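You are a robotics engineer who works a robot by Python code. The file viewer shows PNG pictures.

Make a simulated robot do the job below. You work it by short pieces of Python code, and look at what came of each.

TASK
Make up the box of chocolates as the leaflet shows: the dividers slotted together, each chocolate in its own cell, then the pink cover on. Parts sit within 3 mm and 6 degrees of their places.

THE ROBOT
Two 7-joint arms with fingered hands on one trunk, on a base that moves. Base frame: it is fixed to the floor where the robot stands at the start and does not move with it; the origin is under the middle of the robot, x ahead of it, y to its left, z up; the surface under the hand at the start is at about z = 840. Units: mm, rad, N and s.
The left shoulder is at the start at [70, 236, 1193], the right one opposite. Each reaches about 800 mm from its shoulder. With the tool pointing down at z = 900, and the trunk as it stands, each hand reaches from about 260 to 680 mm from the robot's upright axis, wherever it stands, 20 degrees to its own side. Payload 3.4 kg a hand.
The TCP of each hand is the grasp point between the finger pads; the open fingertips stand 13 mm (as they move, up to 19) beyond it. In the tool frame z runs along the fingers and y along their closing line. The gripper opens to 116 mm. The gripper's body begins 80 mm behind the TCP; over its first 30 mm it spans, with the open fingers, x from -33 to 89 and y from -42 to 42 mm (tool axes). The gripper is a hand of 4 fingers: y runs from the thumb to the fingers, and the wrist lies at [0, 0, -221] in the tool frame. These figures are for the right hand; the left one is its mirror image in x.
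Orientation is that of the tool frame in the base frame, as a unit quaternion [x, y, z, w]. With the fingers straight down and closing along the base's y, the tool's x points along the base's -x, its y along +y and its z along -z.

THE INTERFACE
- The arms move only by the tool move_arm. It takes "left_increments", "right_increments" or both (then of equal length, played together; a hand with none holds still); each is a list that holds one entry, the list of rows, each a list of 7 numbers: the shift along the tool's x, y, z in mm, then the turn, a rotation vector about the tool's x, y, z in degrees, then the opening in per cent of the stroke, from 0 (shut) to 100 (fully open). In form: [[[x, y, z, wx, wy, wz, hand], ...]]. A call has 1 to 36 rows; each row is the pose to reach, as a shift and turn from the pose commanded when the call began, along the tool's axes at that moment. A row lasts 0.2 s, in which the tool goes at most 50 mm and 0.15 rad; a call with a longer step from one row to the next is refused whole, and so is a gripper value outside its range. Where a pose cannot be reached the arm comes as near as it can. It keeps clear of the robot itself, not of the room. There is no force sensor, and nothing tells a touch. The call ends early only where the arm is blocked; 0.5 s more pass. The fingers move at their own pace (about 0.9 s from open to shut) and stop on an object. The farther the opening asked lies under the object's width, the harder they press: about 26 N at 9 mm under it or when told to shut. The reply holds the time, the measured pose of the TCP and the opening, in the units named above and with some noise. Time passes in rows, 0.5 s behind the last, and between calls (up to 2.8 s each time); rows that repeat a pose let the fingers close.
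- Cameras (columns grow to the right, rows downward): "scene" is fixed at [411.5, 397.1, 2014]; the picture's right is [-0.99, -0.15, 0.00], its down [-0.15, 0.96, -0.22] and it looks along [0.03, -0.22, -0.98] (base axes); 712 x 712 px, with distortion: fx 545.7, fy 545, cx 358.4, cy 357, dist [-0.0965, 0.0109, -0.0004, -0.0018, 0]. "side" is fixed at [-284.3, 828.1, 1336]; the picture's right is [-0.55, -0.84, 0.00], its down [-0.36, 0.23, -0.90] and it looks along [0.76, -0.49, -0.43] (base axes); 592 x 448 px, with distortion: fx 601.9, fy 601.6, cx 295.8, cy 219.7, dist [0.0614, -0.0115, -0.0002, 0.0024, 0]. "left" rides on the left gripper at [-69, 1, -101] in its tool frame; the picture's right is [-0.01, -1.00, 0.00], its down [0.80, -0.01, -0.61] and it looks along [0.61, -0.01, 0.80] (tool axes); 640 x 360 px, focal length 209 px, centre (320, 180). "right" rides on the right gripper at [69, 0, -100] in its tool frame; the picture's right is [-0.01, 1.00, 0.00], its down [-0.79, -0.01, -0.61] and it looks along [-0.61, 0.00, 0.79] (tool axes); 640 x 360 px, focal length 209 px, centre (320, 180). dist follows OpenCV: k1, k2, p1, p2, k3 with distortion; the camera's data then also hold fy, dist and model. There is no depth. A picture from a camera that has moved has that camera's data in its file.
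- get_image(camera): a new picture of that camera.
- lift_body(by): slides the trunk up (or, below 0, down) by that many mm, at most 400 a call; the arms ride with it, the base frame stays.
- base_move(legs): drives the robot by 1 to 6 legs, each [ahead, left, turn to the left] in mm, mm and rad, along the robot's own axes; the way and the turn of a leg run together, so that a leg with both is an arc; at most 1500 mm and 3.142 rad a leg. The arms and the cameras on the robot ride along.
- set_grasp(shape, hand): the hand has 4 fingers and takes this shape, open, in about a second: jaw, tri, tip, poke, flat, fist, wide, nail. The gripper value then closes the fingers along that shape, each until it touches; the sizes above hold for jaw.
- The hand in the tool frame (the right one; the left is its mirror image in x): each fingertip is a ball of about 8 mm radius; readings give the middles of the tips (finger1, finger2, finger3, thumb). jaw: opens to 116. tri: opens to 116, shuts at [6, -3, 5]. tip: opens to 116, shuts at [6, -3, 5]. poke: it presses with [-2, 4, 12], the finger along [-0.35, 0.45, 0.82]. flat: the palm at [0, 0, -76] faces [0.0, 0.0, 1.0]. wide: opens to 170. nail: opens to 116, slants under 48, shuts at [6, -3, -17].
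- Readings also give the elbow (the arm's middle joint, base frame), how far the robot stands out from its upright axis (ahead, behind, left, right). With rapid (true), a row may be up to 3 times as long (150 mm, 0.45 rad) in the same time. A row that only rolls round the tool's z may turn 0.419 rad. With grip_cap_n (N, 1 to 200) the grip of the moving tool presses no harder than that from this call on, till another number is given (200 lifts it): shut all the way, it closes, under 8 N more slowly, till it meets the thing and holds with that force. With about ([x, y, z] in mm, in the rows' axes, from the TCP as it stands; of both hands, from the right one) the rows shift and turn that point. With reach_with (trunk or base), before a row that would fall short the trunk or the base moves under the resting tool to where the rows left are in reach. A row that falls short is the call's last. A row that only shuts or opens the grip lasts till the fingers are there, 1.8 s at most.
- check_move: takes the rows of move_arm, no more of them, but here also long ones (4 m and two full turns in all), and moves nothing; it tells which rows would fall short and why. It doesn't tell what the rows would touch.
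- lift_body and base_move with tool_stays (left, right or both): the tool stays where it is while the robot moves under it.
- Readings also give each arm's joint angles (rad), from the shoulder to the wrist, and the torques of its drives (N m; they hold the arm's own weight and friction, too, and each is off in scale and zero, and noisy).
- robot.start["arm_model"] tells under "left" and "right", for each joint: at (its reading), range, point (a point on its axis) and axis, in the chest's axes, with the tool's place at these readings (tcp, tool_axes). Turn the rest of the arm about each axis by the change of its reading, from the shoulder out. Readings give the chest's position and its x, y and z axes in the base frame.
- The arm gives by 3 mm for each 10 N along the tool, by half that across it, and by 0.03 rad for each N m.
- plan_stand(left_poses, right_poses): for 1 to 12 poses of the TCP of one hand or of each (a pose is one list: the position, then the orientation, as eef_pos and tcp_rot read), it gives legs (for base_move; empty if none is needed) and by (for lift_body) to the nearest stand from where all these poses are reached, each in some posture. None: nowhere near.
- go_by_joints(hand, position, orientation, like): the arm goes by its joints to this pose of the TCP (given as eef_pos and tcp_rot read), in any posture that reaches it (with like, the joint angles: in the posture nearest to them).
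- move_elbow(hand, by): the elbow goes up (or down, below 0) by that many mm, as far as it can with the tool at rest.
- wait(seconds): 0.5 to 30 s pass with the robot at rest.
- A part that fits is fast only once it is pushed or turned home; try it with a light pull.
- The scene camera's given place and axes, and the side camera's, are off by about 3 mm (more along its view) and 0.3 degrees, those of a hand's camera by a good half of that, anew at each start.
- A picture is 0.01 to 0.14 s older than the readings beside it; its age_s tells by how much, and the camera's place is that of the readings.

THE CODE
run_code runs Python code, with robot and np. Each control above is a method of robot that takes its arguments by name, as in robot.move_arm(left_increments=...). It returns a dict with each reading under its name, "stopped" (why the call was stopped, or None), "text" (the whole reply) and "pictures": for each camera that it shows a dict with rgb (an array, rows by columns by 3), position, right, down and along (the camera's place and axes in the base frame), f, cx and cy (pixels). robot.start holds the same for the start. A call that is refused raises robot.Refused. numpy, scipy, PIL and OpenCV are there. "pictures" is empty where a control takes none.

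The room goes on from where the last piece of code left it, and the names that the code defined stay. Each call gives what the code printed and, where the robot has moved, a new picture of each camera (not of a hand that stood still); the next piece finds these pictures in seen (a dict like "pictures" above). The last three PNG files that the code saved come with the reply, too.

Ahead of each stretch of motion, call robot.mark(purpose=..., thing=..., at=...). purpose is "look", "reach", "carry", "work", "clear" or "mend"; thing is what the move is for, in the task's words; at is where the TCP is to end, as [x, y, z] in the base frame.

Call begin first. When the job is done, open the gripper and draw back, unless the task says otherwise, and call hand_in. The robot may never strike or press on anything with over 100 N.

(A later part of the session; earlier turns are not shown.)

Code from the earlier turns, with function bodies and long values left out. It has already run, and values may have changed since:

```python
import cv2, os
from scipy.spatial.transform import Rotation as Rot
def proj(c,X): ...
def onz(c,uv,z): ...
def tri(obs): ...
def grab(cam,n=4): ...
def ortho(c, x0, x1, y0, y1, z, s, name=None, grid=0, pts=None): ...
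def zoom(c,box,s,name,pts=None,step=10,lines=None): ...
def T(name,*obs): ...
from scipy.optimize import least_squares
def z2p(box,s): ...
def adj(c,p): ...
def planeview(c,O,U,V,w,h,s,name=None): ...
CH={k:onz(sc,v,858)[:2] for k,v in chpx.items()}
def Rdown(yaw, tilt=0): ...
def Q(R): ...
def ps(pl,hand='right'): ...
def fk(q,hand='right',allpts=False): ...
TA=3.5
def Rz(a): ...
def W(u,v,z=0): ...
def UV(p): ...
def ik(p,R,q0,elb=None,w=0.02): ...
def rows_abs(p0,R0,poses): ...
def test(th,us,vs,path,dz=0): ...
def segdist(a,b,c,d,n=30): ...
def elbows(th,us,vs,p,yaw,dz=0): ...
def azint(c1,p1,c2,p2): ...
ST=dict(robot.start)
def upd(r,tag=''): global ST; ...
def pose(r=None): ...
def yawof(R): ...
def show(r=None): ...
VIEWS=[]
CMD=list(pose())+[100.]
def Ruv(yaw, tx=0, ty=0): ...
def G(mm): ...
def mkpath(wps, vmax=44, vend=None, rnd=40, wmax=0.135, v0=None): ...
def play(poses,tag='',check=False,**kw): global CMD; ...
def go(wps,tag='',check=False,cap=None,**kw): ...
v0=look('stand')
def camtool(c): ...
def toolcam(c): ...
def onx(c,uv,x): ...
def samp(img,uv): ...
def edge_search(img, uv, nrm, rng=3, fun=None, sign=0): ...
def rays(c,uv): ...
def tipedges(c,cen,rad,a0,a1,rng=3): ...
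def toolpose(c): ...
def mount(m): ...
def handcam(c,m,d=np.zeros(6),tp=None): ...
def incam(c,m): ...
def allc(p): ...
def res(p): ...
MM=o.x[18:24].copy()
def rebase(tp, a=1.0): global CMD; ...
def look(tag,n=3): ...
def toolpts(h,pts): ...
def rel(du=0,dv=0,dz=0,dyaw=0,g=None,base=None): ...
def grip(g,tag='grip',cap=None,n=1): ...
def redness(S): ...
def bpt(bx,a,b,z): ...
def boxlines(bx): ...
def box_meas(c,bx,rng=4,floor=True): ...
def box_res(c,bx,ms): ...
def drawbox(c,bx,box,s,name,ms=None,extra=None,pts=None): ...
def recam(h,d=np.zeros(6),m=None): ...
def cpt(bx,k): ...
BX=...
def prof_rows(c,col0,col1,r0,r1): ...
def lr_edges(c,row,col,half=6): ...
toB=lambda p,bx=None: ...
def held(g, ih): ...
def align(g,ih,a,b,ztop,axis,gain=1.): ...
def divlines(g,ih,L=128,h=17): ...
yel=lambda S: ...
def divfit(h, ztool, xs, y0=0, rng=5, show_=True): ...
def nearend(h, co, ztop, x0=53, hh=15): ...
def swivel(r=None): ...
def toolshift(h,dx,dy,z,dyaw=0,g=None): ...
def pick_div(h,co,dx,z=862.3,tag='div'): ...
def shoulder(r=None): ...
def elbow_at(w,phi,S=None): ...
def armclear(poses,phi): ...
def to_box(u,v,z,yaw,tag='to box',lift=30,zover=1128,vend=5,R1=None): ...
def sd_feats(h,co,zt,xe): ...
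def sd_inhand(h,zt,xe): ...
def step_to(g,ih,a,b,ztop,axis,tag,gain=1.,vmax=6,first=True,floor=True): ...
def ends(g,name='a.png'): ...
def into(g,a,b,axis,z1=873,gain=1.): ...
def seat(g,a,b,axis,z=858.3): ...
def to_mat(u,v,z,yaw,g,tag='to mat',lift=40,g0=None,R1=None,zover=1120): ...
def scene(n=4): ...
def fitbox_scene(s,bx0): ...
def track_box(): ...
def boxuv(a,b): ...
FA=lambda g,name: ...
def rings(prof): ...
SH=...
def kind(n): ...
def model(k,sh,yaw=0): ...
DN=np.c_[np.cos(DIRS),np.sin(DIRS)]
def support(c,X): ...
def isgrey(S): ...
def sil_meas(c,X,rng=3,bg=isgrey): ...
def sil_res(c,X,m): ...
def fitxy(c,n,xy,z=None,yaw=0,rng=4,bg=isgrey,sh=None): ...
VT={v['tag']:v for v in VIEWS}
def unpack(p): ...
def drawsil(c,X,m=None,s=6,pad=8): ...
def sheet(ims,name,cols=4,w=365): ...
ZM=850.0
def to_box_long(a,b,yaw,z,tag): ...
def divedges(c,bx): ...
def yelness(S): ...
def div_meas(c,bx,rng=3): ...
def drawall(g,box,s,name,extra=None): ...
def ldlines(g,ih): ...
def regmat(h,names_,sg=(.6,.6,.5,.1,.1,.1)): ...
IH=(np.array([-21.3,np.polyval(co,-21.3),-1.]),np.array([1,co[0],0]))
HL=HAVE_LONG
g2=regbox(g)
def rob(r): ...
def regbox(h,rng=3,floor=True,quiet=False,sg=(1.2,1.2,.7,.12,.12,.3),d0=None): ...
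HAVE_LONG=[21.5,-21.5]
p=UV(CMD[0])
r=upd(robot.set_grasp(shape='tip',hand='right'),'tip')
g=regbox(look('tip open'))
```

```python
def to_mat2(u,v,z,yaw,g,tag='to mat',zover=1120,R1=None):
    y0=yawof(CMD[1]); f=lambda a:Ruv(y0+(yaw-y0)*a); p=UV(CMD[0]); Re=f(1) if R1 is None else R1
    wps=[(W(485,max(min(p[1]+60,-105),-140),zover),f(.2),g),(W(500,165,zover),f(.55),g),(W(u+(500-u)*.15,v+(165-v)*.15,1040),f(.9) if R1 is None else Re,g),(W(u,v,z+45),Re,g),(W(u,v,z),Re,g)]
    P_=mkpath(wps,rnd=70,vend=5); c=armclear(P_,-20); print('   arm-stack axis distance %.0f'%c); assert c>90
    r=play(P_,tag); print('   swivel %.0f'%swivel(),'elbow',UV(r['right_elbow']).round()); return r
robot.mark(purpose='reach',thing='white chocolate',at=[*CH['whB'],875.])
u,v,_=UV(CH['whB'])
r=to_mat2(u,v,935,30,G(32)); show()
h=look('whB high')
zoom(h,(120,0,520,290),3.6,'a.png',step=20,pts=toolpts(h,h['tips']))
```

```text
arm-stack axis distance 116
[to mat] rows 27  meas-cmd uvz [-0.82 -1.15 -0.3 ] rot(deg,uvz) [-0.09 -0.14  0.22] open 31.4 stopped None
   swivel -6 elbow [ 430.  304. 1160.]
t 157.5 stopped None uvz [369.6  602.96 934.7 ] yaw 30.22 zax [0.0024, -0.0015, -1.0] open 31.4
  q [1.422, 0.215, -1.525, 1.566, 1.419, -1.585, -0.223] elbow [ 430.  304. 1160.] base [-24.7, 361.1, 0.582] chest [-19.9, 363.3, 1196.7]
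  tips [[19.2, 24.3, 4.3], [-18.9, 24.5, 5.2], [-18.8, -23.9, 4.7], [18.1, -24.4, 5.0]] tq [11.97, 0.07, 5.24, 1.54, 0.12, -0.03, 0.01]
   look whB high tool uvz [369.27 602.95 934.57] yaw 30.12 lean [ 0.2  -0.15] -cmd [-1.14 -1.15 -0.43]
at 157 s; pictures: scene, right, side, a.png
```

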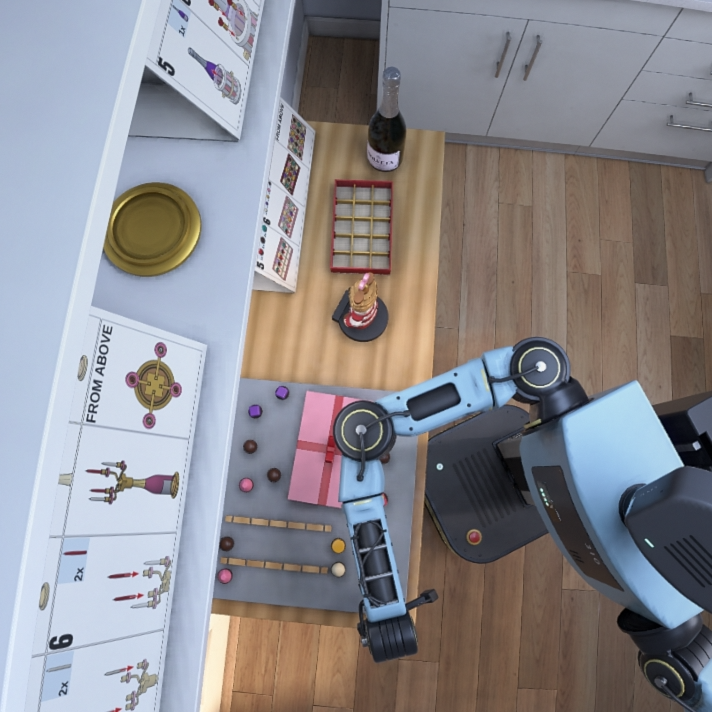

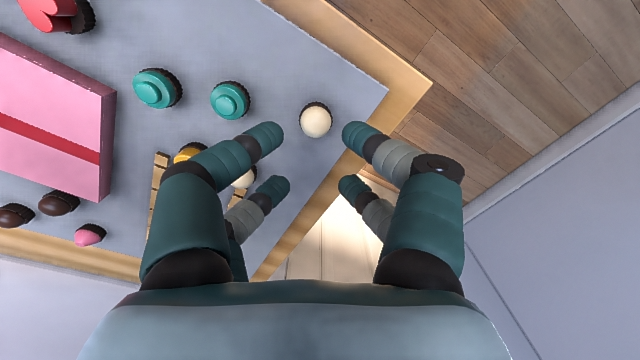

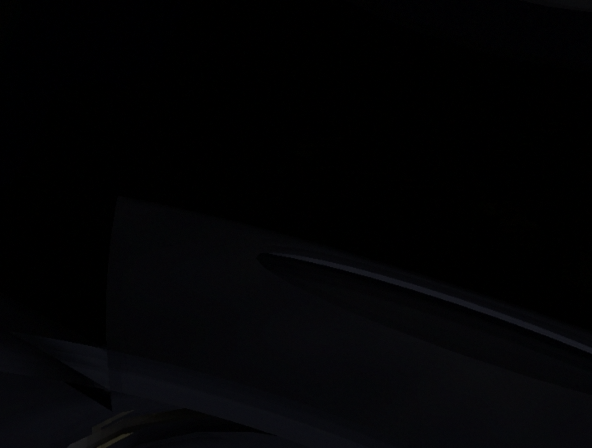

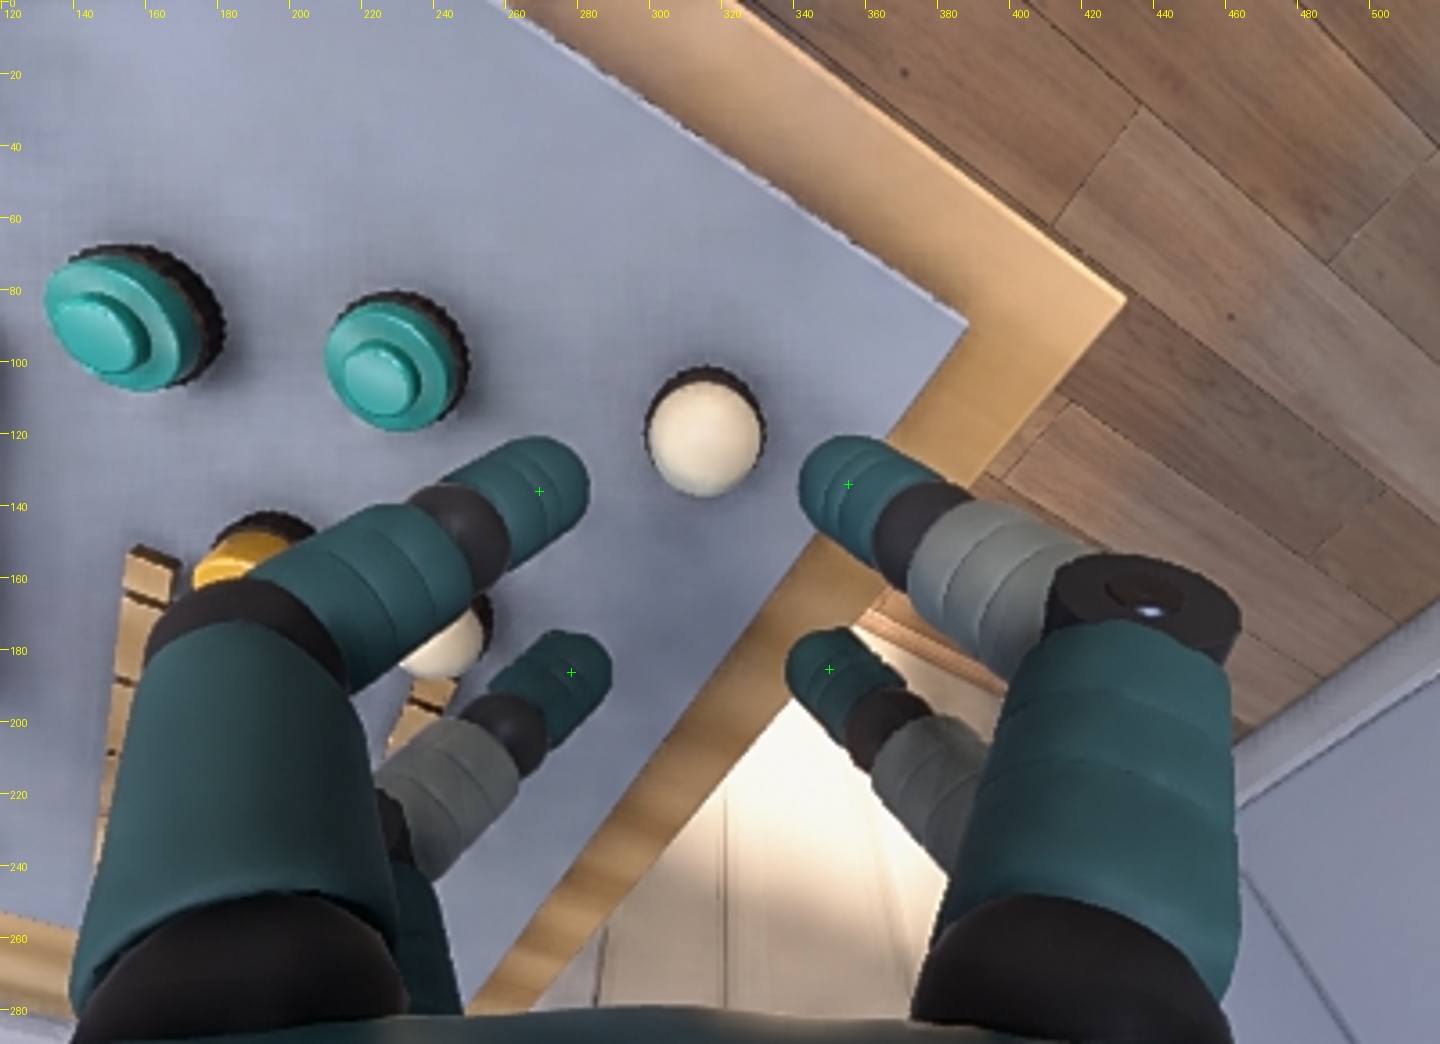

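```python
tcm=incam(h,MM); Z3=z2p((120,0),3.6)
for n,p in dict(tipT=Z3(541,486),dipT=Z3(457,530),pipT=Z3(245,665),tip1=Z3(849,485),dip1=Z3(925,528),pip1=Z3(1135,660)).items(): print(n,onx(tcm,p,19))
def capsule_pts(a,b,ra,rb):
    d=(b-a)/np.linalg.norm(b-a); return a,b,ra,rb
def fingers(w):
    # joints of one finger (y>0) in the y-z plane: tip, dip, pip
    y=w/2+8; f=np.radians(36-.07*w); f2=np.radians(33-.1*w)
    t=np.array([y,4.5]); d=t+17.5*np.array([np.sin(f),-np.cos(f)]); p=d+32*np.array([np.sin(f2),-np.cos(f2)]); return t,d,p
RAD=(7.9,8.4,10.)
def finger_spheres(w,x,sgn):
    t,d,p=fingers(w); out=[]
    for a,b,ra,rb,n in ((t,d,RAD[0],RAD[1],10),(d,p,RAD[1],RAD[2],12)):
        for s in np.linspace(0,1,n): q=a+(b-a)*s; out.append([x,sgn*q[0],q[1],ra+(rb-ra)*s])
    return np.array(out)
sph=np.array([[a,b,c] for a in np.linspace(-1,1,21) for b in np.linspace(-1,1,21) for c in np.linspace(-1,1,21) if a*a+b*b+c*c>0]); sph/=np.linalg.norm(sph,axis=1)[:,None]
L=[]
for x in (19,-19):
    for sg in (1,-1):
        for q in finger_spheres(32.5,x,sg)[[0,5,9,15,21]]:
            hull=cv2.convexHull(proj(tcm,q[:3]+sph[::7]*q[3]).astype(np.float32))[:,0]; L.append(np.vstack([hull,hull[:1]]))
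zoom(h,(150,100,480,260),4.5,'a.png',step=20,lines=L)
hs=handcam(VT['s2 hover'],MM)
M=np.vstack(model('pink',SH))+np.r_[CH['pinkB'],ZM]
ims=[drawsil(handcam(VT[t],MM),M) for t in ('s1 low','s1 closed','s1 lifted','s2 hover')]
ims+=[drawsil(h,np.vstack(model('pink',SH))+np.r_[CH['pinkA'],ZM])]
sheet(ims,'b.png',cols=3)
ortho(handcam(v0,MM),335,385,415,465,874.7,12,'c.png',10)
```

```text
tipT [ 19.   -24.02   5.17]
dipT [ 19.   -33.44  -8.91]
pipT [ 19.   -48.68 -39.4 ]
tip1 [19.   24.47  4.55]
dip1 [19.   33.32 -9.52]
pip1 [ 19.    49.85 -39.83]
at 157 s; pictures: a.png, b.png, c.png
```

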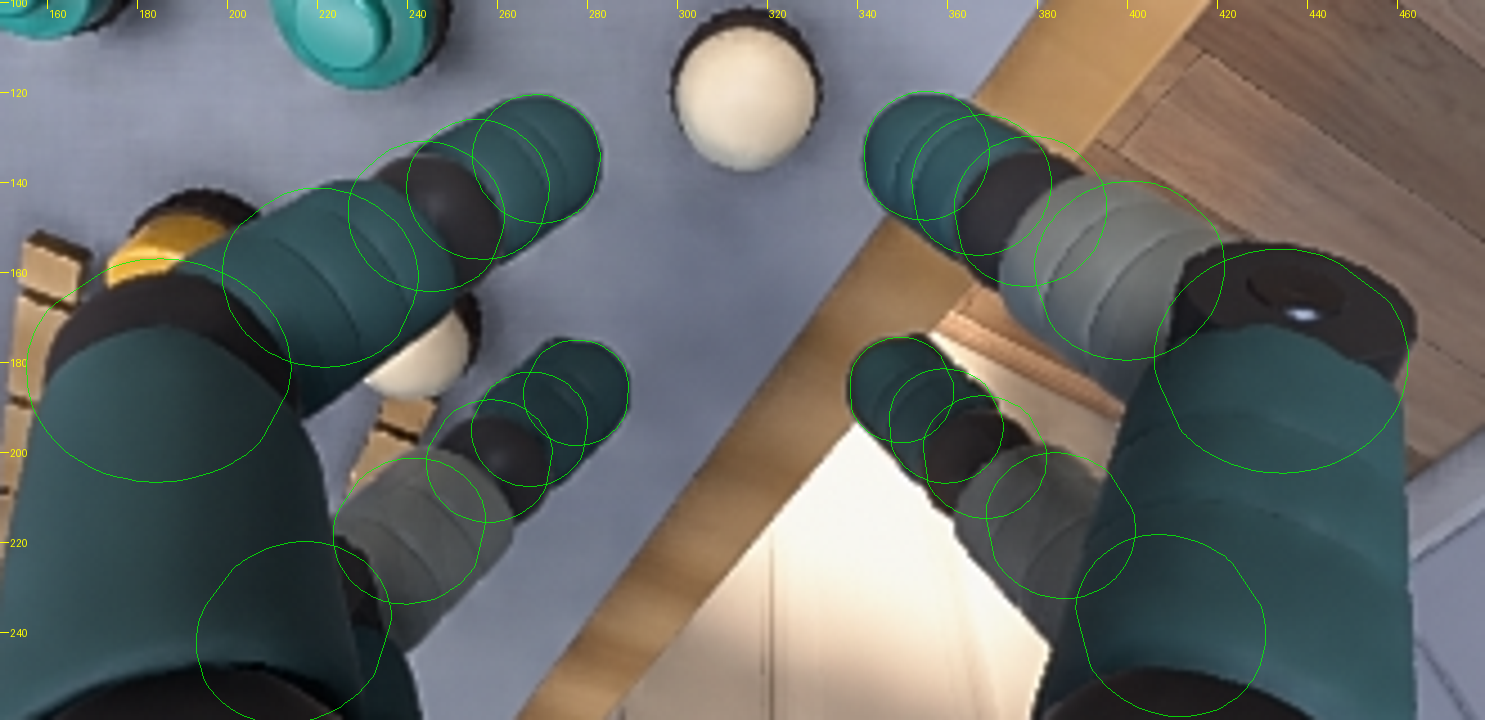

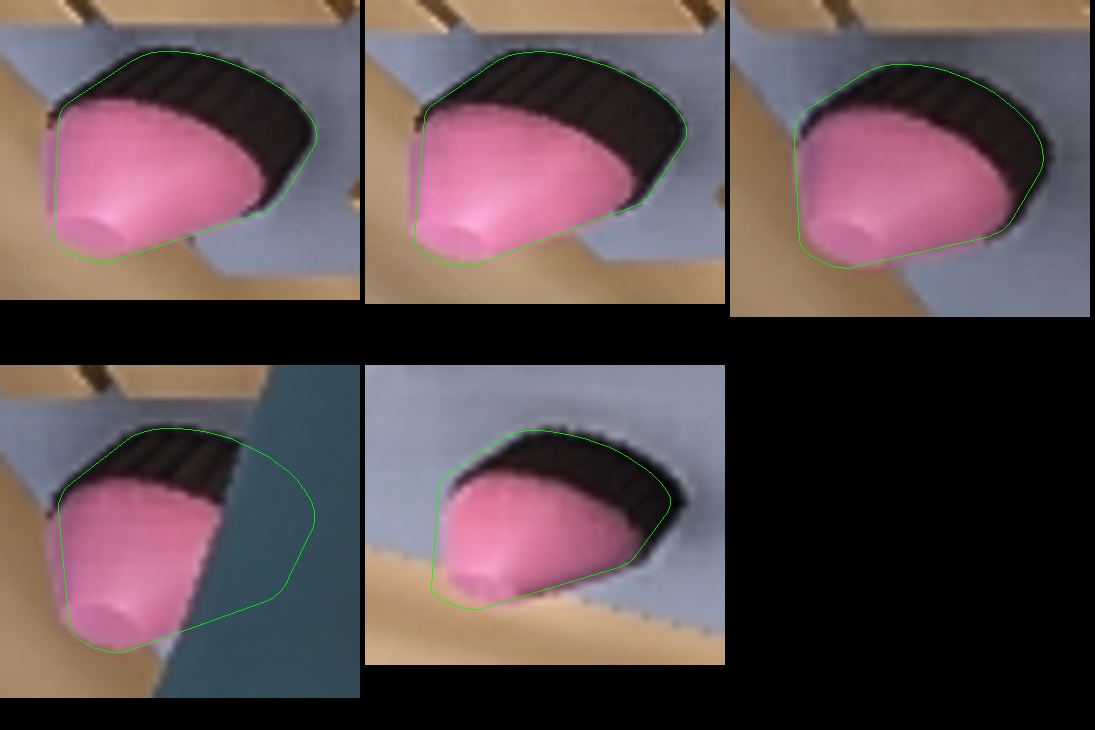

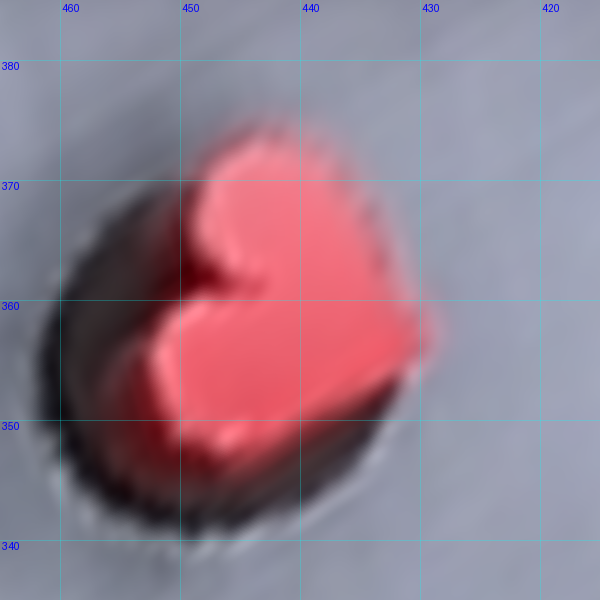

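```python
WH=28.8
BOXES=[((64.5,67.5),(-110.5,110.5),WH),((-67.5,-64.5),(-110.5,110.5),WH),((-67.5,67.5),(107.5,110.5),WH),((-67.5,67.5),(-110.5,-107.5),WH)]
for b_ in (-64.5,-21.5,21.5,64.5):
    BOXES+=[((-64.5,64.5),(b_-1.5,b_+1.5),15),((60.3,64.5),(b_-4.9,b_+4.9),18),((-64.5,-60.3),(b_-4.9,b_+4.9),18)]
for a_ in (-21.5,21.5): BOXES.append(((a_-1.5,a_+1.5),(-107.5,107.5),15))
PROF={'dome':[(13.5*np.cos(a),12.3+13.5*np.sin(a)) for a in np.radians(np.arange(0,91,10))],'yel':[(12.3,z) for z in np.linspace(10,24.7,8)],
'teal':[(13.1,z) for z in (12,15,19)]+[(7.5,22),(7.5,24.6)],'pink':[(13.3,10),(12.2,15),(8.4,20),(4.5,25)],'pur':[(10,z) for z in np.linspace(10,25,6)],'heart':[(13,z) for z in np.linspace(10,25,6)]}
def dist_boxes(S):
    d=np.full(len(S),99.)
    for (a0,a1),(b0,b1),zt in BOXES:
        q=np.c_[np.maximum(np.maximum(a0-S[:,0],S[:,0]-a1),0),np.maximum(np.maximum(b0-S[:,1],S[:,1]-b1),0),np.maximum(S[:,2]-zt,0)]
        d=np.minimum(d,np.linalg.norm(q,axis=1)-S[:,3])
    return d.min()
def dist_choc(S,k,xy):
    rr=np.linalg.norm(S[:,:2]-xy,axis=1)
    return min((np.hypot(np.maximum(rr-r_,0),S[:,2]-z_)-S[:,3]).min() for r_,z_ in PROF[k]+[(15,9.5)])
def Rgrip(yaw,pair,lean):
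    # hand leans towards the side of the working pair, so that the free pair rides higher (frame: yaw about z)
    return Rz(yaw)@np.diag([-1.,1,-1])@Rot.from_rotvec([0,np.radians(-lean*pair),0]).as_matrix()
def hand_spheres(c,R,pair,w,wfree):
    S=np.vstack([finger_spheres(w if x==pair else wfree,19*x,sg) for x in (1,-1) for sg in (1,-1)])
    return np.c_[(S[:,:3]-[19*pair,0,4.5])@R.T+c,S[:,3]]
PLACED={}
def clearance(ab,hh,yaw,pair,lean,w,placed=None):
    R=Rgrip(yaw,pair,lean); out=[]
    for wf in (0,w):
        S=hand_spheres(np.r_[ab,hh],R,pair,w,wf)
        out.append(min([dist_boxes(S)]+[dist_choc(S,k,np.array(xy)) for xy,k in (placed or {}).items()]))
    return min(out)
R=Rgrip(45,1,20); print(R@[-38,0,0],-R[:,2])
for lean in (0,15,25,35,45):
    for s in (0,.7,1.3):
        row=[]
        for w in (21,22.5,25):
            hs=[hh for hh in np.arange(18,40,.25) if clearance(np.array([43-s,86-s]),hh,45,1,lean,w)>=0]; row.append(hs[0])
        print(lean,s,row,[round(clearance(np.array([43-s,86-s]),23,45,1,lean,w),2) for w in (22.5,25)])
```

```text
[25.25 25.25 13.  ] [-0.24 -0.24  0.94]
0 0 [np.float64(29.75), np.float64(31.0), np.float64(32.5)] [np.float64(-3.6), np.float64(-4.33)]
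0 0.7 [np.float64(32.0), np.float64(32.0), np.float64(32.0)] [np.float64(-2.98), np.float64(-3.74)]
0 1.3 [np.float64(33.0), np.float64(33.0), np.float64(33.0)] [np.float64(-2.43), np.float64(-3.21)]
15 0 [np.float64(28.75), np.float64(30.25), np.float64(32.5)] [np.float64(-2.37), np.float64(-3.17)]
15 0.7 [np.float64(26.75), np.float64(28.25), np.float64(30.75)] [np.float64(-1.71), np.float64(-2.52)]
15 1.3 [np.float64(25.0), np.float64(26.5), np.float64(29.0)] [np.float64(-1.13), np.float64(-1.95)]
25 0 [np.float64(27.75), np.float64(29.75), np.float64(32.5)] [np.float64(-1.61), np.float64(-2.45)]
25 0.7 [np.float64(25.0), np.float64(27.0), np.float64(30.75)] [np.float64(-0.93), np.float64(-1.77)]
25 1.3 [np.float64(23.25), np.float64(24.5), np.float64(28.25)] [np.float64(-0.64), np.float64(-1.38)]
35 0 [np.float64(25.75), np.float64(29.25), np.float64(32.5)] [np.float64(-1.01), np.float64(-1.79)]
35 0.7 [np.float64(23.75), np.float64(24.5), np.float64(30.75)] [np.float64(-0.86), np.float64(-1.63)]
35 1.3 [np.float64(23.25), np.float64(24.0), np.float64(26.5)] [np.float64(-0.64), np.float64(-1.38)]
45 0 [np.float64(23.75), np.float64(29.25), np.float64(32.5)] [np.float64(-1.01), np.float64(-1.79)]
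45 0.7 [np.float64(23.75), np.float64(24.25), np.float64(30.75)] [np.float64(-0.86), np.float64(-1.63)]
45 1.3 [np.float64(23.25), np.float64(24.0), np.float64(24.75)] [np.float64(-0.64), np.float64(-1.38)]
at 157 s; pictures: none, as the robot has not moved
```

```python
def Rw(yaw,pair,lean): return Rz(TA)@Rgrip(yaw,pair,lean)
def PT(pair): return np.array([19.*pair,.2,4.5])
def tcp_for(P,R,pair): return np.array(P,float)-R@PT(pair)
def hand_mask(h,grow=2.0):
    tcm=incam(h,MM); m=np.zeros((360,640),np.uint8); tips=h['tips']
    for t in tips:
        sg=np.sign(t[1]); w=2*(abs(t[1])-8); S=finger_spheres(w,19*np.sign(t[0]),sg); pip=S[-1]; base=np.array([pip[0],sg*28,-78,12.])
        S=np.vstack([S[::2],[pip+(base-pip)*s for s in np.linspace(0,1,6)]])
        for q in S:
            hull=cv2.convexHull(proj(tcm,q[:3]+sph[::23]*(q[3]+.2)).astype(np.float32))[:,0]; cv2.fillConvexPoly(m,np.round(hull).astype(np.int32),1)
    m[278:]=1
    return cv2.distanceTransform(1-m,cv2.DIST_L2,3)<=grow
def sil_meas2(c,X,rng,mask,bg):
    ok,e=sil_meas(c,X,rng,bg)
    if mask is not None:
        for q in (e,e+2.5*DN):
            i=np.clip(np.round(q).astype(int),0,[639,359]); ok&=~mask[i[:,1],i[:,0]]
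    return ok,e
def fitc(c,k,P,free='xy',yaw=0,rng=5,bg=isgrey,zs=.7,mask=True):
    mask=hand_mask(c) if mask is True else mask; p=np.r_[np.array(P,float),yaw]; p0=p.copy(); idx=[0,1]+([2] if 'z' in free else [])+([3] if 'r' in free else [])
    def X(q):
        pp=p.copy(); pp[idx]=q; return np.vstack(model(k,SH,pp[3]))+pp[:3]
    for it in range(4):
        m=sil_meas2(c,X(p[idx]),rng if it<2 else 2,mask,bg)
        if m[0].sum()<6: print('   fitc: too few edges',m[0].sum()); return None,m,X(p[idx])
        o=least_squares(lambda q:np.r_[rob(sil_res(c,X(q),m)/.6),(q[2]-p0[2])/zs if 'z' in free else 0],p[idx]); p[idx]=o.x
    print('   fitc',k,'uvz',UV(p[:3]),'n',m[0].sum(),'res %.2f'%np.median(np.abs(sil_res(c,X(p[idx]),m))))
    return p,m,X(p[idx])
PK=dict(n='whB',k='dome',pair=-1,lean=35,yaw=-30,h=23.7,w=30)
PK['R']=Rw(PK['yaw'],PK['pair'],PK['lean'])
p,m,X=fitc(h,'dome',[*CH['whB'],ZM])
P=np.r_[CH['whB'],ZM+PK['h']]+W(1,1.2,0)
r=go([(tcp_for(P+[0,0,45],PK['R'],-1),PK['R'],G(30)),(tcp_for(P+[0,0,20],PK['R'],-1),PK['R'],G(30))],'hover',check=True,vend=4); show()
h=look('whB hover'); p,m,X=fitc(h,'dome',[*CH['whB'],ZM])
print('pinch',UV(h['tool'][0]+h['tool'][1]@PT(-1)))
drawsil(h,X,m,pad=40).resize((900,900)).save('a.png')
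```

```text
fitc dome uvz [369.91 603.35 850.  ] n 36 res 0.52
[hover] rows 16  meas-cmd uvz [-0.23 -2.66 -1.18] rot(deg,uvz) [-0.17 -0.28  0.09] open 30.0 stopped None
t 161.1 stopped None uvz [359.85 608.97 907.1 ] yaw -29.91 zax [-0.4931, 0.2836, -0.8224] open 30.0
  q [1.136, 0.408, -1.307, 1.478, 1.712, -1.332, 0.431] elbow [ 429.  241. 1087.] base [-24.7, 361.1, 0.582] chest [-18.6, 364.3, 1193.3]
  tips [[18.7, 22.6, 4.6], [-19.2, 23.7, 4.9], [-18.9, -22.1, 4.3], [18.0, -23.4, 5.1]] tq [11.32, -0.53, 4.81, 2.03, 0.55, 0.29, -0.03]
   look whB hover tool uvz [360.53 608.8  907.06] yaw -29.96 lean [-28.29  16.21] -cmd [ 0.45 -2.83 -1.23]
   fitc dome uvz [372.52 603.7  850.  ] n 32 res 0.99
pinch [371.94 602.44 892.54]
at 161 s; pictures: scene, right, side, a.png
```

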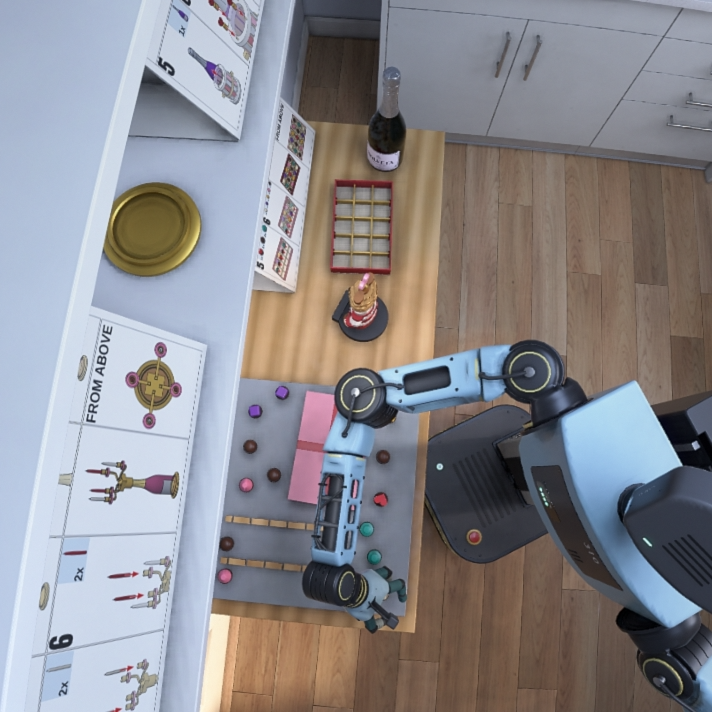

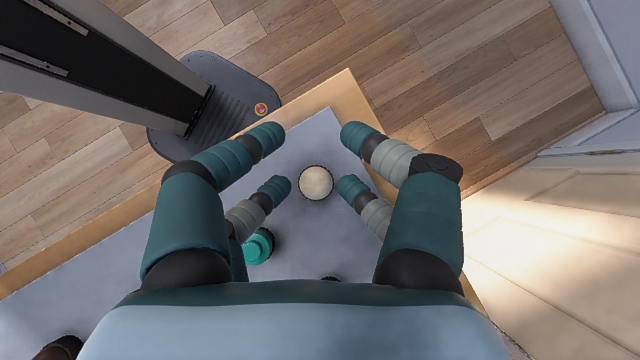

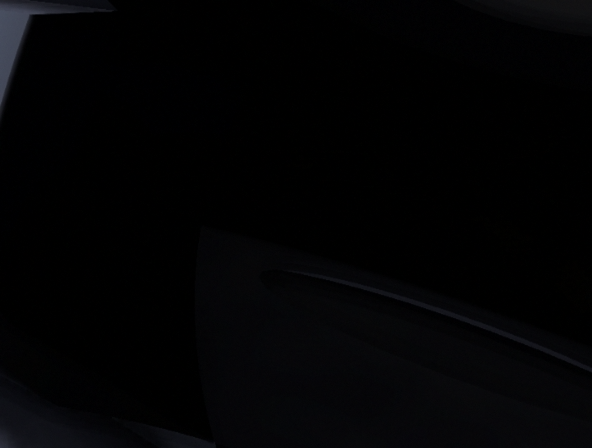

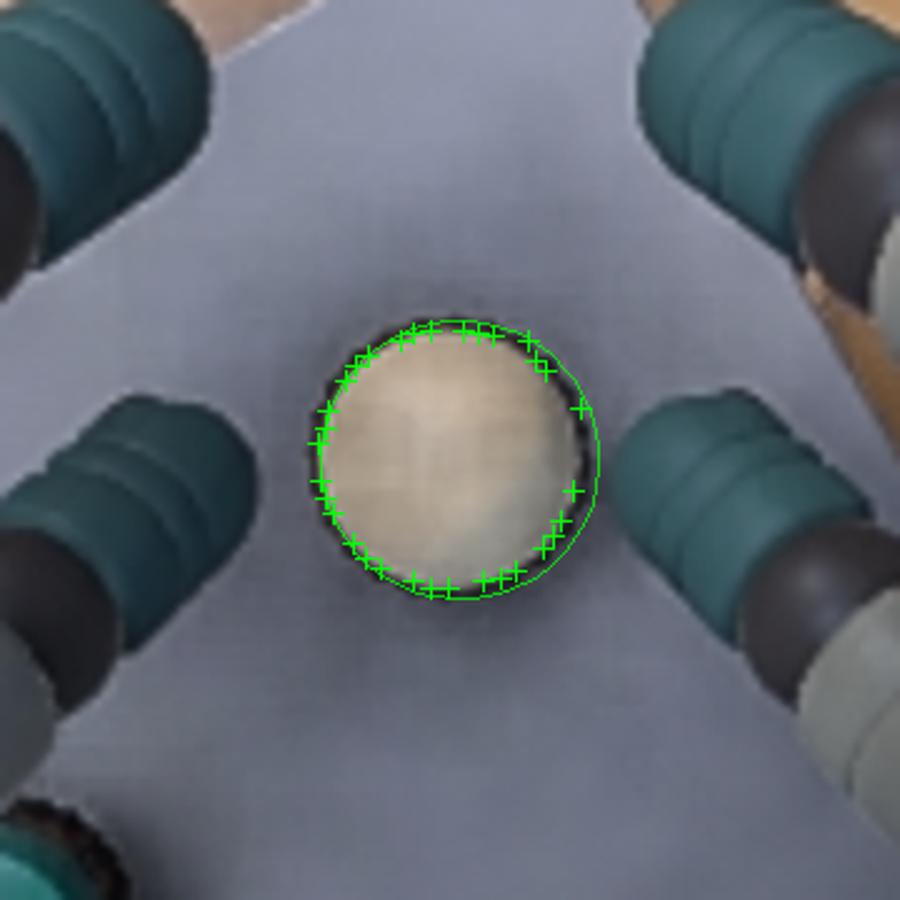

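```python
TOPF={'wh':lambda S:S[...,0]-.55*S[...,2],'yel':lambda S:S[...,0]-S[...,2]*.8,'pink':lambda S:S[...,0]-S[...,1]*.7,'pur':lambda S:S[...,2]-S[...,1]*.9,'teal':lambda S:S[...,1]-S[...,0]*.9,'heart':lambda S:S[...,0]-S[...,1]}
def cname(n): return [k for k in ('wh','yel','pink','pur','teal','heart','br') if n.startswith(k)][0]
def inimg(e): return (e[:,0]>4)&(e[:,0]<635)&(e[:,1]>4)&(e[:,1]<355)
def unmasked(mask,*qs):
    ok=True
    for q in qs: i=np.clip(np.round(q).astype(int),0,[639,359]); ok=ok&~mask[i[:,1],i[:,0]]
    return ok
def ch_meas(c,n,cup,top,rng,mask):
    img=c['rgb'].astype(float); col=cname(n); allp=np.vstack([cup,top])
    uv,_,i=support(c,allp); e,w=edge_search(img,uv,DN,rng,fun=lambda S:S[...,2],sign=1)
    o=samp(img,e+2.2*DN); inn=samp(img,e-1.0*DN)
    ok=((i<len(cup))|(col=='br'))&(w>9)&inimg(e)&isgrey(o)&(inn[:,2]<.75*o[:,2])&(inn[:,1]<95)&unmasked(mask,e,e+2*DN)
    m={'outer':(ok,e)}
    if col!='br':
        uv,_,i=support(c,top); e,w=edge_search(img,uv,DN,rng,fun=TOPF[col],sign=-1)
        m['top']=((w>12)&inimg(e)&unmasked(mask,e,e+1.5*DN),e)
    return m
def ch_res(c,cup,top,m):
    r=[sil_res(c,np.vstack([cup,top]),m['outer'])]
    if 'top' in m: r.append(sil_res(c,top,m['top']))
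    return r
def chmodel(n,p,tilt=None):
    cup,top=model(kind(n),SH,p[3])
    if tilt is not None: Rt=Rot.from_rotvec(np.radians([tilt[0],tilt[1],0])).as_matrix(); cup,top=cup@Rt.T,top@Rt.T
    return cup+p[:3],top+p[:3]
def fitc(c,n,P,free='xy',yaw=0,rng=5,zs=1.,mask=None,quiet=False,ts=3.):
    mask=hand_mask(c) if mask is None else mask; p=np.r_[np.array(P,float),yaw,0,0,0,0]; p0=p.copy()
    idx=[0,1,6,7]+([2] if 'z' in free else [])+([3] if 'r' in free else [])+([4,5] if 't' in free else [])
    def full(q): pp=p.copy(); pp[idx]=q; return pp
    for it in range(4):
        m=ch_meas(c,n,*chmodel(n,p,p[4:6]),rng if it<2 else 2.5,mask); cnt=[int(v[0].sum()) for v in m.values()]
        if sum(cnt)<6: print('   fitc: too few edges',cnt); return None,m
        def f(q):
            pp=full(q); r=ch_res(c,*chmodel(n,pp,pp[4:6]),m); s=.6 if it>0 else 2.
            return np.concatenate([rob((x+pp[6+j])/s) for j,x in enumerate(r)]+[pp[6:8]/.25,[(pp[2]-p0[2])/zs],pp[4:6]/ts,(pp[:2]-p0[:2])/10])
        o=least_squares(f,p[idx]); p=full(o.x)
    if not quiet: print('   fitc',n,'uvz',UV(p[:3]),'yaw %.1f'%(p[3]-TA),'tilt',p[4:6],'bias',p[6:8],'n',cnt,'res %.2f'%(np.median(np.abs(o.fun[:sum(cnt)]))*.6))
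    return p,m
def drawch(c,n,p,m,name=None,pad=30,size=700):
    cup,top=chmodel(n,p,p[4:6]); L=[]
    for X in (np.vstack([cup,top]),top):
        hull=cv2.convexHull(proj(c,X).astype(np.float32))[:,0]; L.append(np.vstack([hull,hull[:1]]))
    uv=np.vstack(L); lo=(uv.min(0)-pad).astype(int); hi=(uv.max(0)+pad).astype(int)
    return zoom(c,(*lo,*hi),size/max(hi-lo),name,step=0,lines=L,pts=np.vstack([e[ok] for ok,e in m.values()]) if m else None)
def pinch(h,pair): return h['tool'][0]+h['tool'][1]@PT(pair)
p,m=fitc(h,'whB',[*CH['whB'],ZM]); print('pinch',UV(pinch(h,-1)))
drawch(h,'whB',p,m,'a.png')
for t in ('L2 hover','L2 closed','s4 hover'):
    fitc(handcam(VT.get(t) or [v for v in VIEWS if v['tag']==t][0],MM),'whA',[*CH['whA'],ZM],free='xyz',zs=3)
```

```text
fitc whB uvz [371.73 602.88 850.  ] yaw -3.5 tilt [0. 0.] bias [ 0.31 -0.16] n [30, 36] res 0.12
pinch [371.94 602.44 892.54]
   fitc whA uvz [460.22 564.03 849.36] yaw -3.5 tilt [0. 0.] bias [ 0.36 -0.46] n [21, 35] res 0.27
   fitc whA uvz [460.66 563.06 849.05] yaw -3.5 tilt [0. 0.] bias [ 0.33 -0.41] n [14, 36] res 0.37
   fitc whA uvz [460.02 564.07 850.16] yaw -3.5 tilt [0. 0.] bias [ 0.29 -0.46] n [21, 34] res 0.23
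at 161 s; pictures: a.png
```

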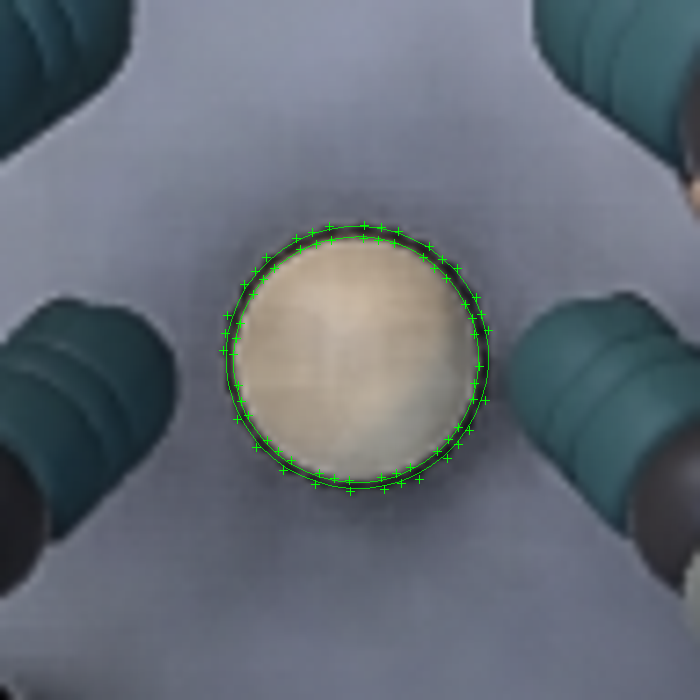

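```python
def move_pinch(h,pair,target,g=None,gain=1.):
    d=np.array(target)-pinch(h,pair); d[:2]*=gain; return (CMD[0]+d,CMD[1],CMD[2] if g is None else g)
t=move_pinch(h,-1,[p[0],p[1],ZM+PK['h']])
go([t],'down',vmax=8,vend=2,v0=6)
h=look('whB at grip',2); p,m=fitc(h,'whB',[*p[:2],ZM]); print('pinch',UV(pinch(h,-1)),ST['right_fingertips'])
drawch(h,'whB',p,m,'a.png')
e=pinch(h,-1)-[p[0],p[1],ZM+PK['h']]
if np.linalg.norm(e[:2])<1.3 and abs(e[2])<1:
    r=grip(0,'close',cap=5); print(r['right_fingertips'],r['time'])
    hc=look('whB closed',2); pc,m=fitc(hc,'whB',[*p[:2],ZM]); print('pinch',UV(pinch(hc,-1))); drawch(hc,'whB',pc,m,'b.png')
```

```text
[down] rows 5  meas-cmd uvz [-0.   -1.29 -1.04] rot(deg,uvz) [-0.17 -0.28  0.09] open 30.0 stopped None
   look whB at grip tool uvz [359.57 610.82 888.3 ] yaw -29.94 lean [-28.27  16.26] -cmd [-0.29 -1.24 -1.14]
   fitc whB uvz [371.67 603.41 850.  ] yaw -3.5 tilt [0. 0.] bias [ 0.31 -0.09] n [24, 33] res 0.17
pinch [370.99 604.47 873.79] [[18.7, 22.6, 4.6], [-19.2, 23.7, 4.9], [-18.9, -22.1, 4.3], [18.0, -23.4, 5.1]]
[close] rows 1  meas-cmd uvz [-0.01 -1.39 -1.04] rot(deg,uvz) [-0.17 -0.28  0.09] open 2.1 stopped None
[[19.0, 7.6, 4.2], [-18.9, 14.3, 4.8], [-18.6, -14.5, 4.5], [18.4, -3.9, 3.4]] 164.3
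   look whB closed tool uvz [359.52 610.71 888.3 ] yaw -29.96 lean [-28.27  16.26] -cmd [-0.34 -1.36 -1.14]
   fitc whB uvz [372.31 603.61 850.  ] yaw -3.5 tilt [0. 0.] bias [ 0.37 -0.07] n [17, 20] res 0.19
pinch [370.94 604.36 873.79]
at 164 s; pictures: scene, right, side, a.png, b.png
```

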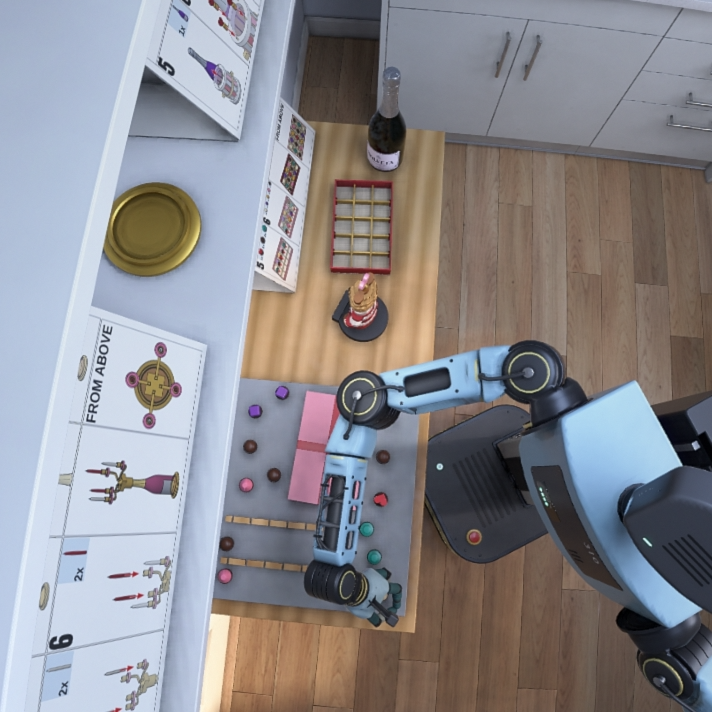

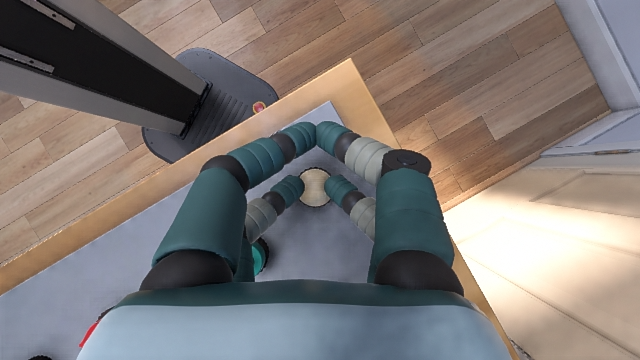

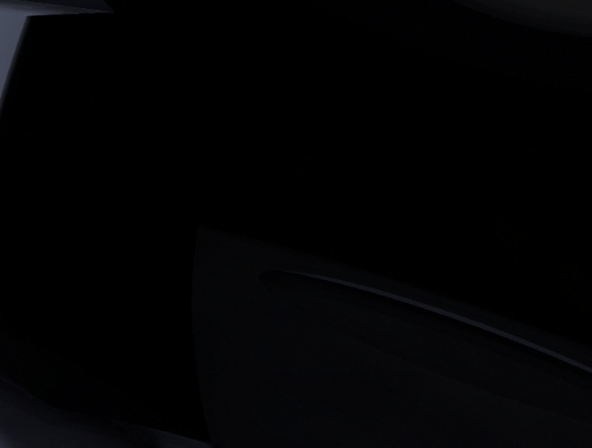

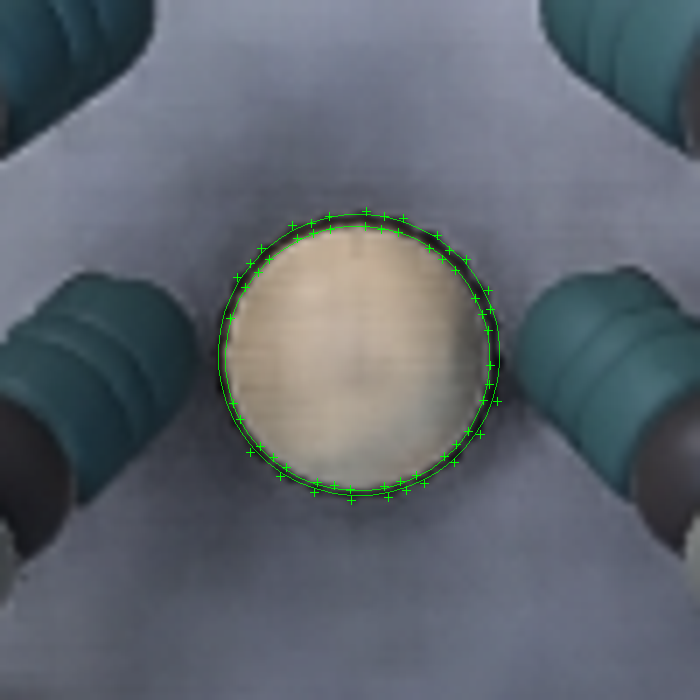

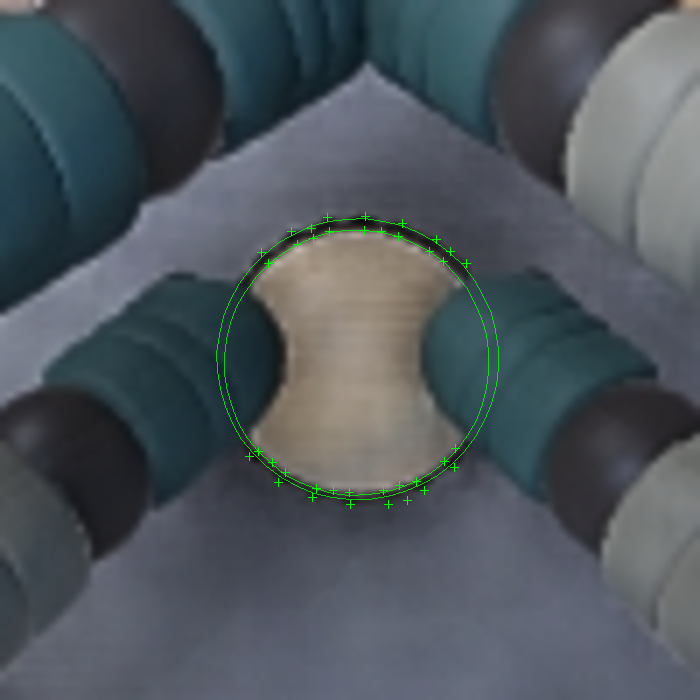

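```python
robot.mark(purpose='carry',thing='white chocolate',at=bpt(BX,43,86,885).tolist())
r=go([rel(0,0,10)],'lift',vmax=4,vend=3,v0=3); print(r['right_fingertips'],r['time'])
hl=look('whB lifted',3); pl,m=fitc(hl,'whB',[*pc[:2],ZM+10],free='xyz',zs=10); print('pinch',UV(pinch(hl,-1))); drawch(hl,'whB',pl,m,'a.png')
fitc(hc,'whB',[*pc[:2],ZM],free='xyz',zs=10); fitc(h,'whB',[*pc[:2],ZM],free='xyz',zs=10);
```

```text
[lift] rows 3  meas-cmd uvz [-0.21 -1.38 -0.84] rot(deg,uvz) [-0.17 -0.28  0.09] open 0.0 stopped None
[[19.5, 9.0, 5.4], [-18.7, 8.2, 1.6], [-19.0, -7.3, 2.0], [18.4, -3.9, 3.4]] 165.3
   look whB lifted tool uvz [360.17 610.82 898.4 ] yaw -29.92 lean [-28.24  16.25] -cmd [ 0.31 -1.24 -1.04]
   fitc whB uvz [373.01 603.   850.9 ] yaw -3.5 tilt [0. 0.] bias [ 0.11 -0.16] n [11, 11] res 0.14
pinch [371.6  604.48 883.9 ]
   fitc whB uvz [372.22 603.72 851.67] yaw -3.5 tilt [0. 0.] bias [ 0.24 -0.23] n [17, 20] res 0.20
   fitc whB uvz [371.6  603.49 851.12] yaw -3.5 tilt [0. 0.] bias [ 0.21 -0.2 ] n [24, 33] res 0.16
at 165 s; pictures: scene, right, side, a.png
```

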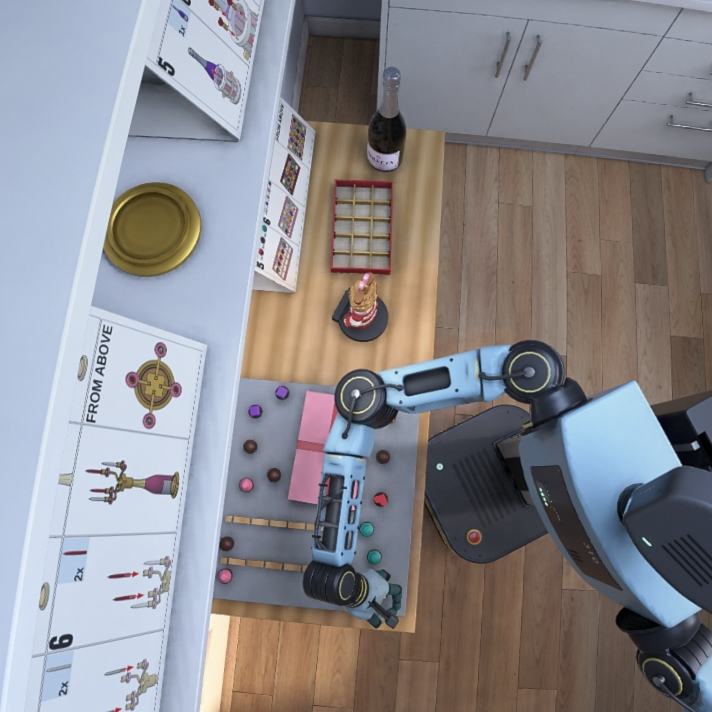

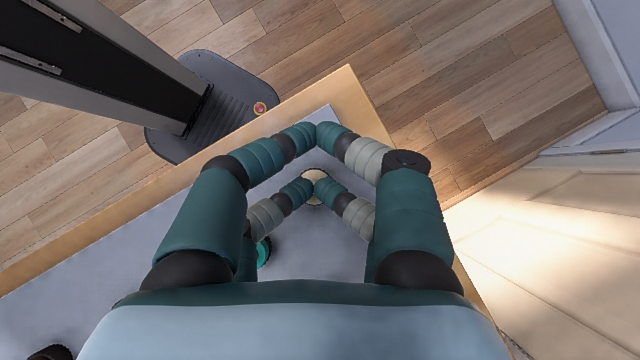

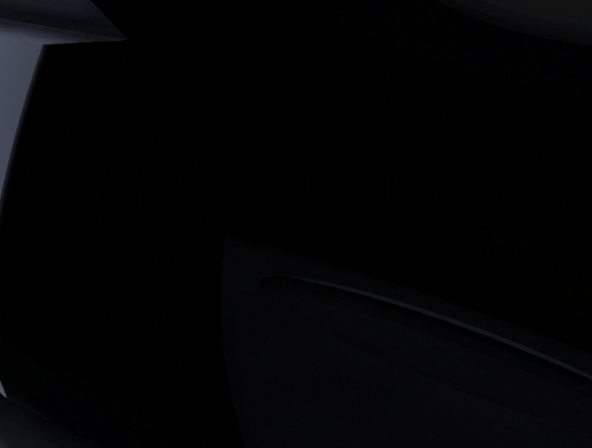

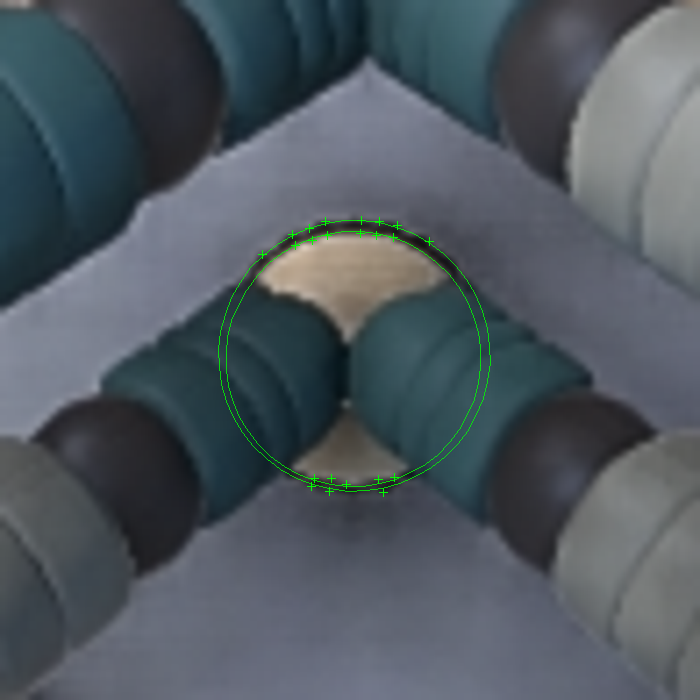

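```python
robot.mark(purpose='mend',thing='white chocolate',at=(CMD[0]+[0,0,-13]).tolist())
pl,m=fitc(hl,'whB',[*pc[:2],ZM])
PK['h']=20.8
t=move_pinch(hl,-1,[pl[0],pl[1],ZM+PK['h']],g=G(30))
play([(t[0]+[0,0,dz],t[1],t[2]) for dz in (13,10,5,1.5,0)],'down again')
h=look('whB at grip2',2); p,m=fitc(h,'whB',[*pl[:2],ZM]); print('pinch',UV(pinch(h,-1)),ST['right_fingertips'])
e=pinch(h,-1)-[p[0],p[1],ZM+PK['h']]; print(e, h['tool'][1].T@e)
if np.linalg.norm(e[:2])<1.3 and abs(e[2])<1:
    r=grip(0,'close',cap=2); print(r['right_fingertips'],r['time'])
    hc=look('whB closed2',2); print(hc['tips']); pc,m=fitc(hc,'whB',[*p[:2],ZM]); print('pinch',UV(pinch(hc,-1))); drawch(hc,'whB',pc,m,'b.png')
```

```text
fitc whB uvz [373.04 602.93 850.  ] yaw -3.5 tilt [0. 0.] bias [ 0.16 -0.1 ] n [11, 11] res 0.13
[down again] rows 5  meas-cmd uvz [-1.41 -0.75 -0.34] rot(deg,uvz) [-0.17 -0.28  0.09] open 30.3 stopped None
   look whB at grip2 tool uvz [359.9  609.03 885.41] yaw -29.92 lean [-28.34  16.21] -cmd [-1.41 -1.49 -0.94]
   fitc whB uvz [372.29 602.59 850.  ] yaw -3.5 tilt [0. 0.] bias [ 0.16 -0.2 ] n [21, 33] res 0.15
pinch [371.3  602.68 870.88] [[19.1, 22.5, 4.1], [-19.4, 23.4, 4.4], [-19.1, -23.4, 4.8], [18.1, -22.5, 5.7]]
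[-0.99  0.04  0.08] [ 0.79 -0.41  0.45]
[close] rows 1  meas-cmd uvz [-1.5  -0.64 -0.14] rot(deg,uvz) [-0.17 -0.28  0.09] open 2.7 stopped None
[[19.5, 7.3, 4.8], [-20.1, 16.1, 4.9], [-18.7, -16.4, 4.9], [17.9, -5.8, 4.9]] 168.4
   look whB closed2 tool uvz [359.81 609.11 885.61] yaw -29.92 lean [-28.33  16.22] -cmd [-1.49 -1.41 -0.74]
[[ 19.5   7.3   4.8]
 [-20.1  16.1   4.9]
 [-18.7 -16.4   4.9]
 [ 17.9  -5.8   4.9]]
   fitc whB uvz [372.23 602.19 850.  ] yaw -3.5 tilt [0. 0.] bias [ 0.2  -0.16] n [19, 22] res 0.20
pinch [371.22 602.77 871.08]
at 168 s; pictures: scene, right, side, b.png
```

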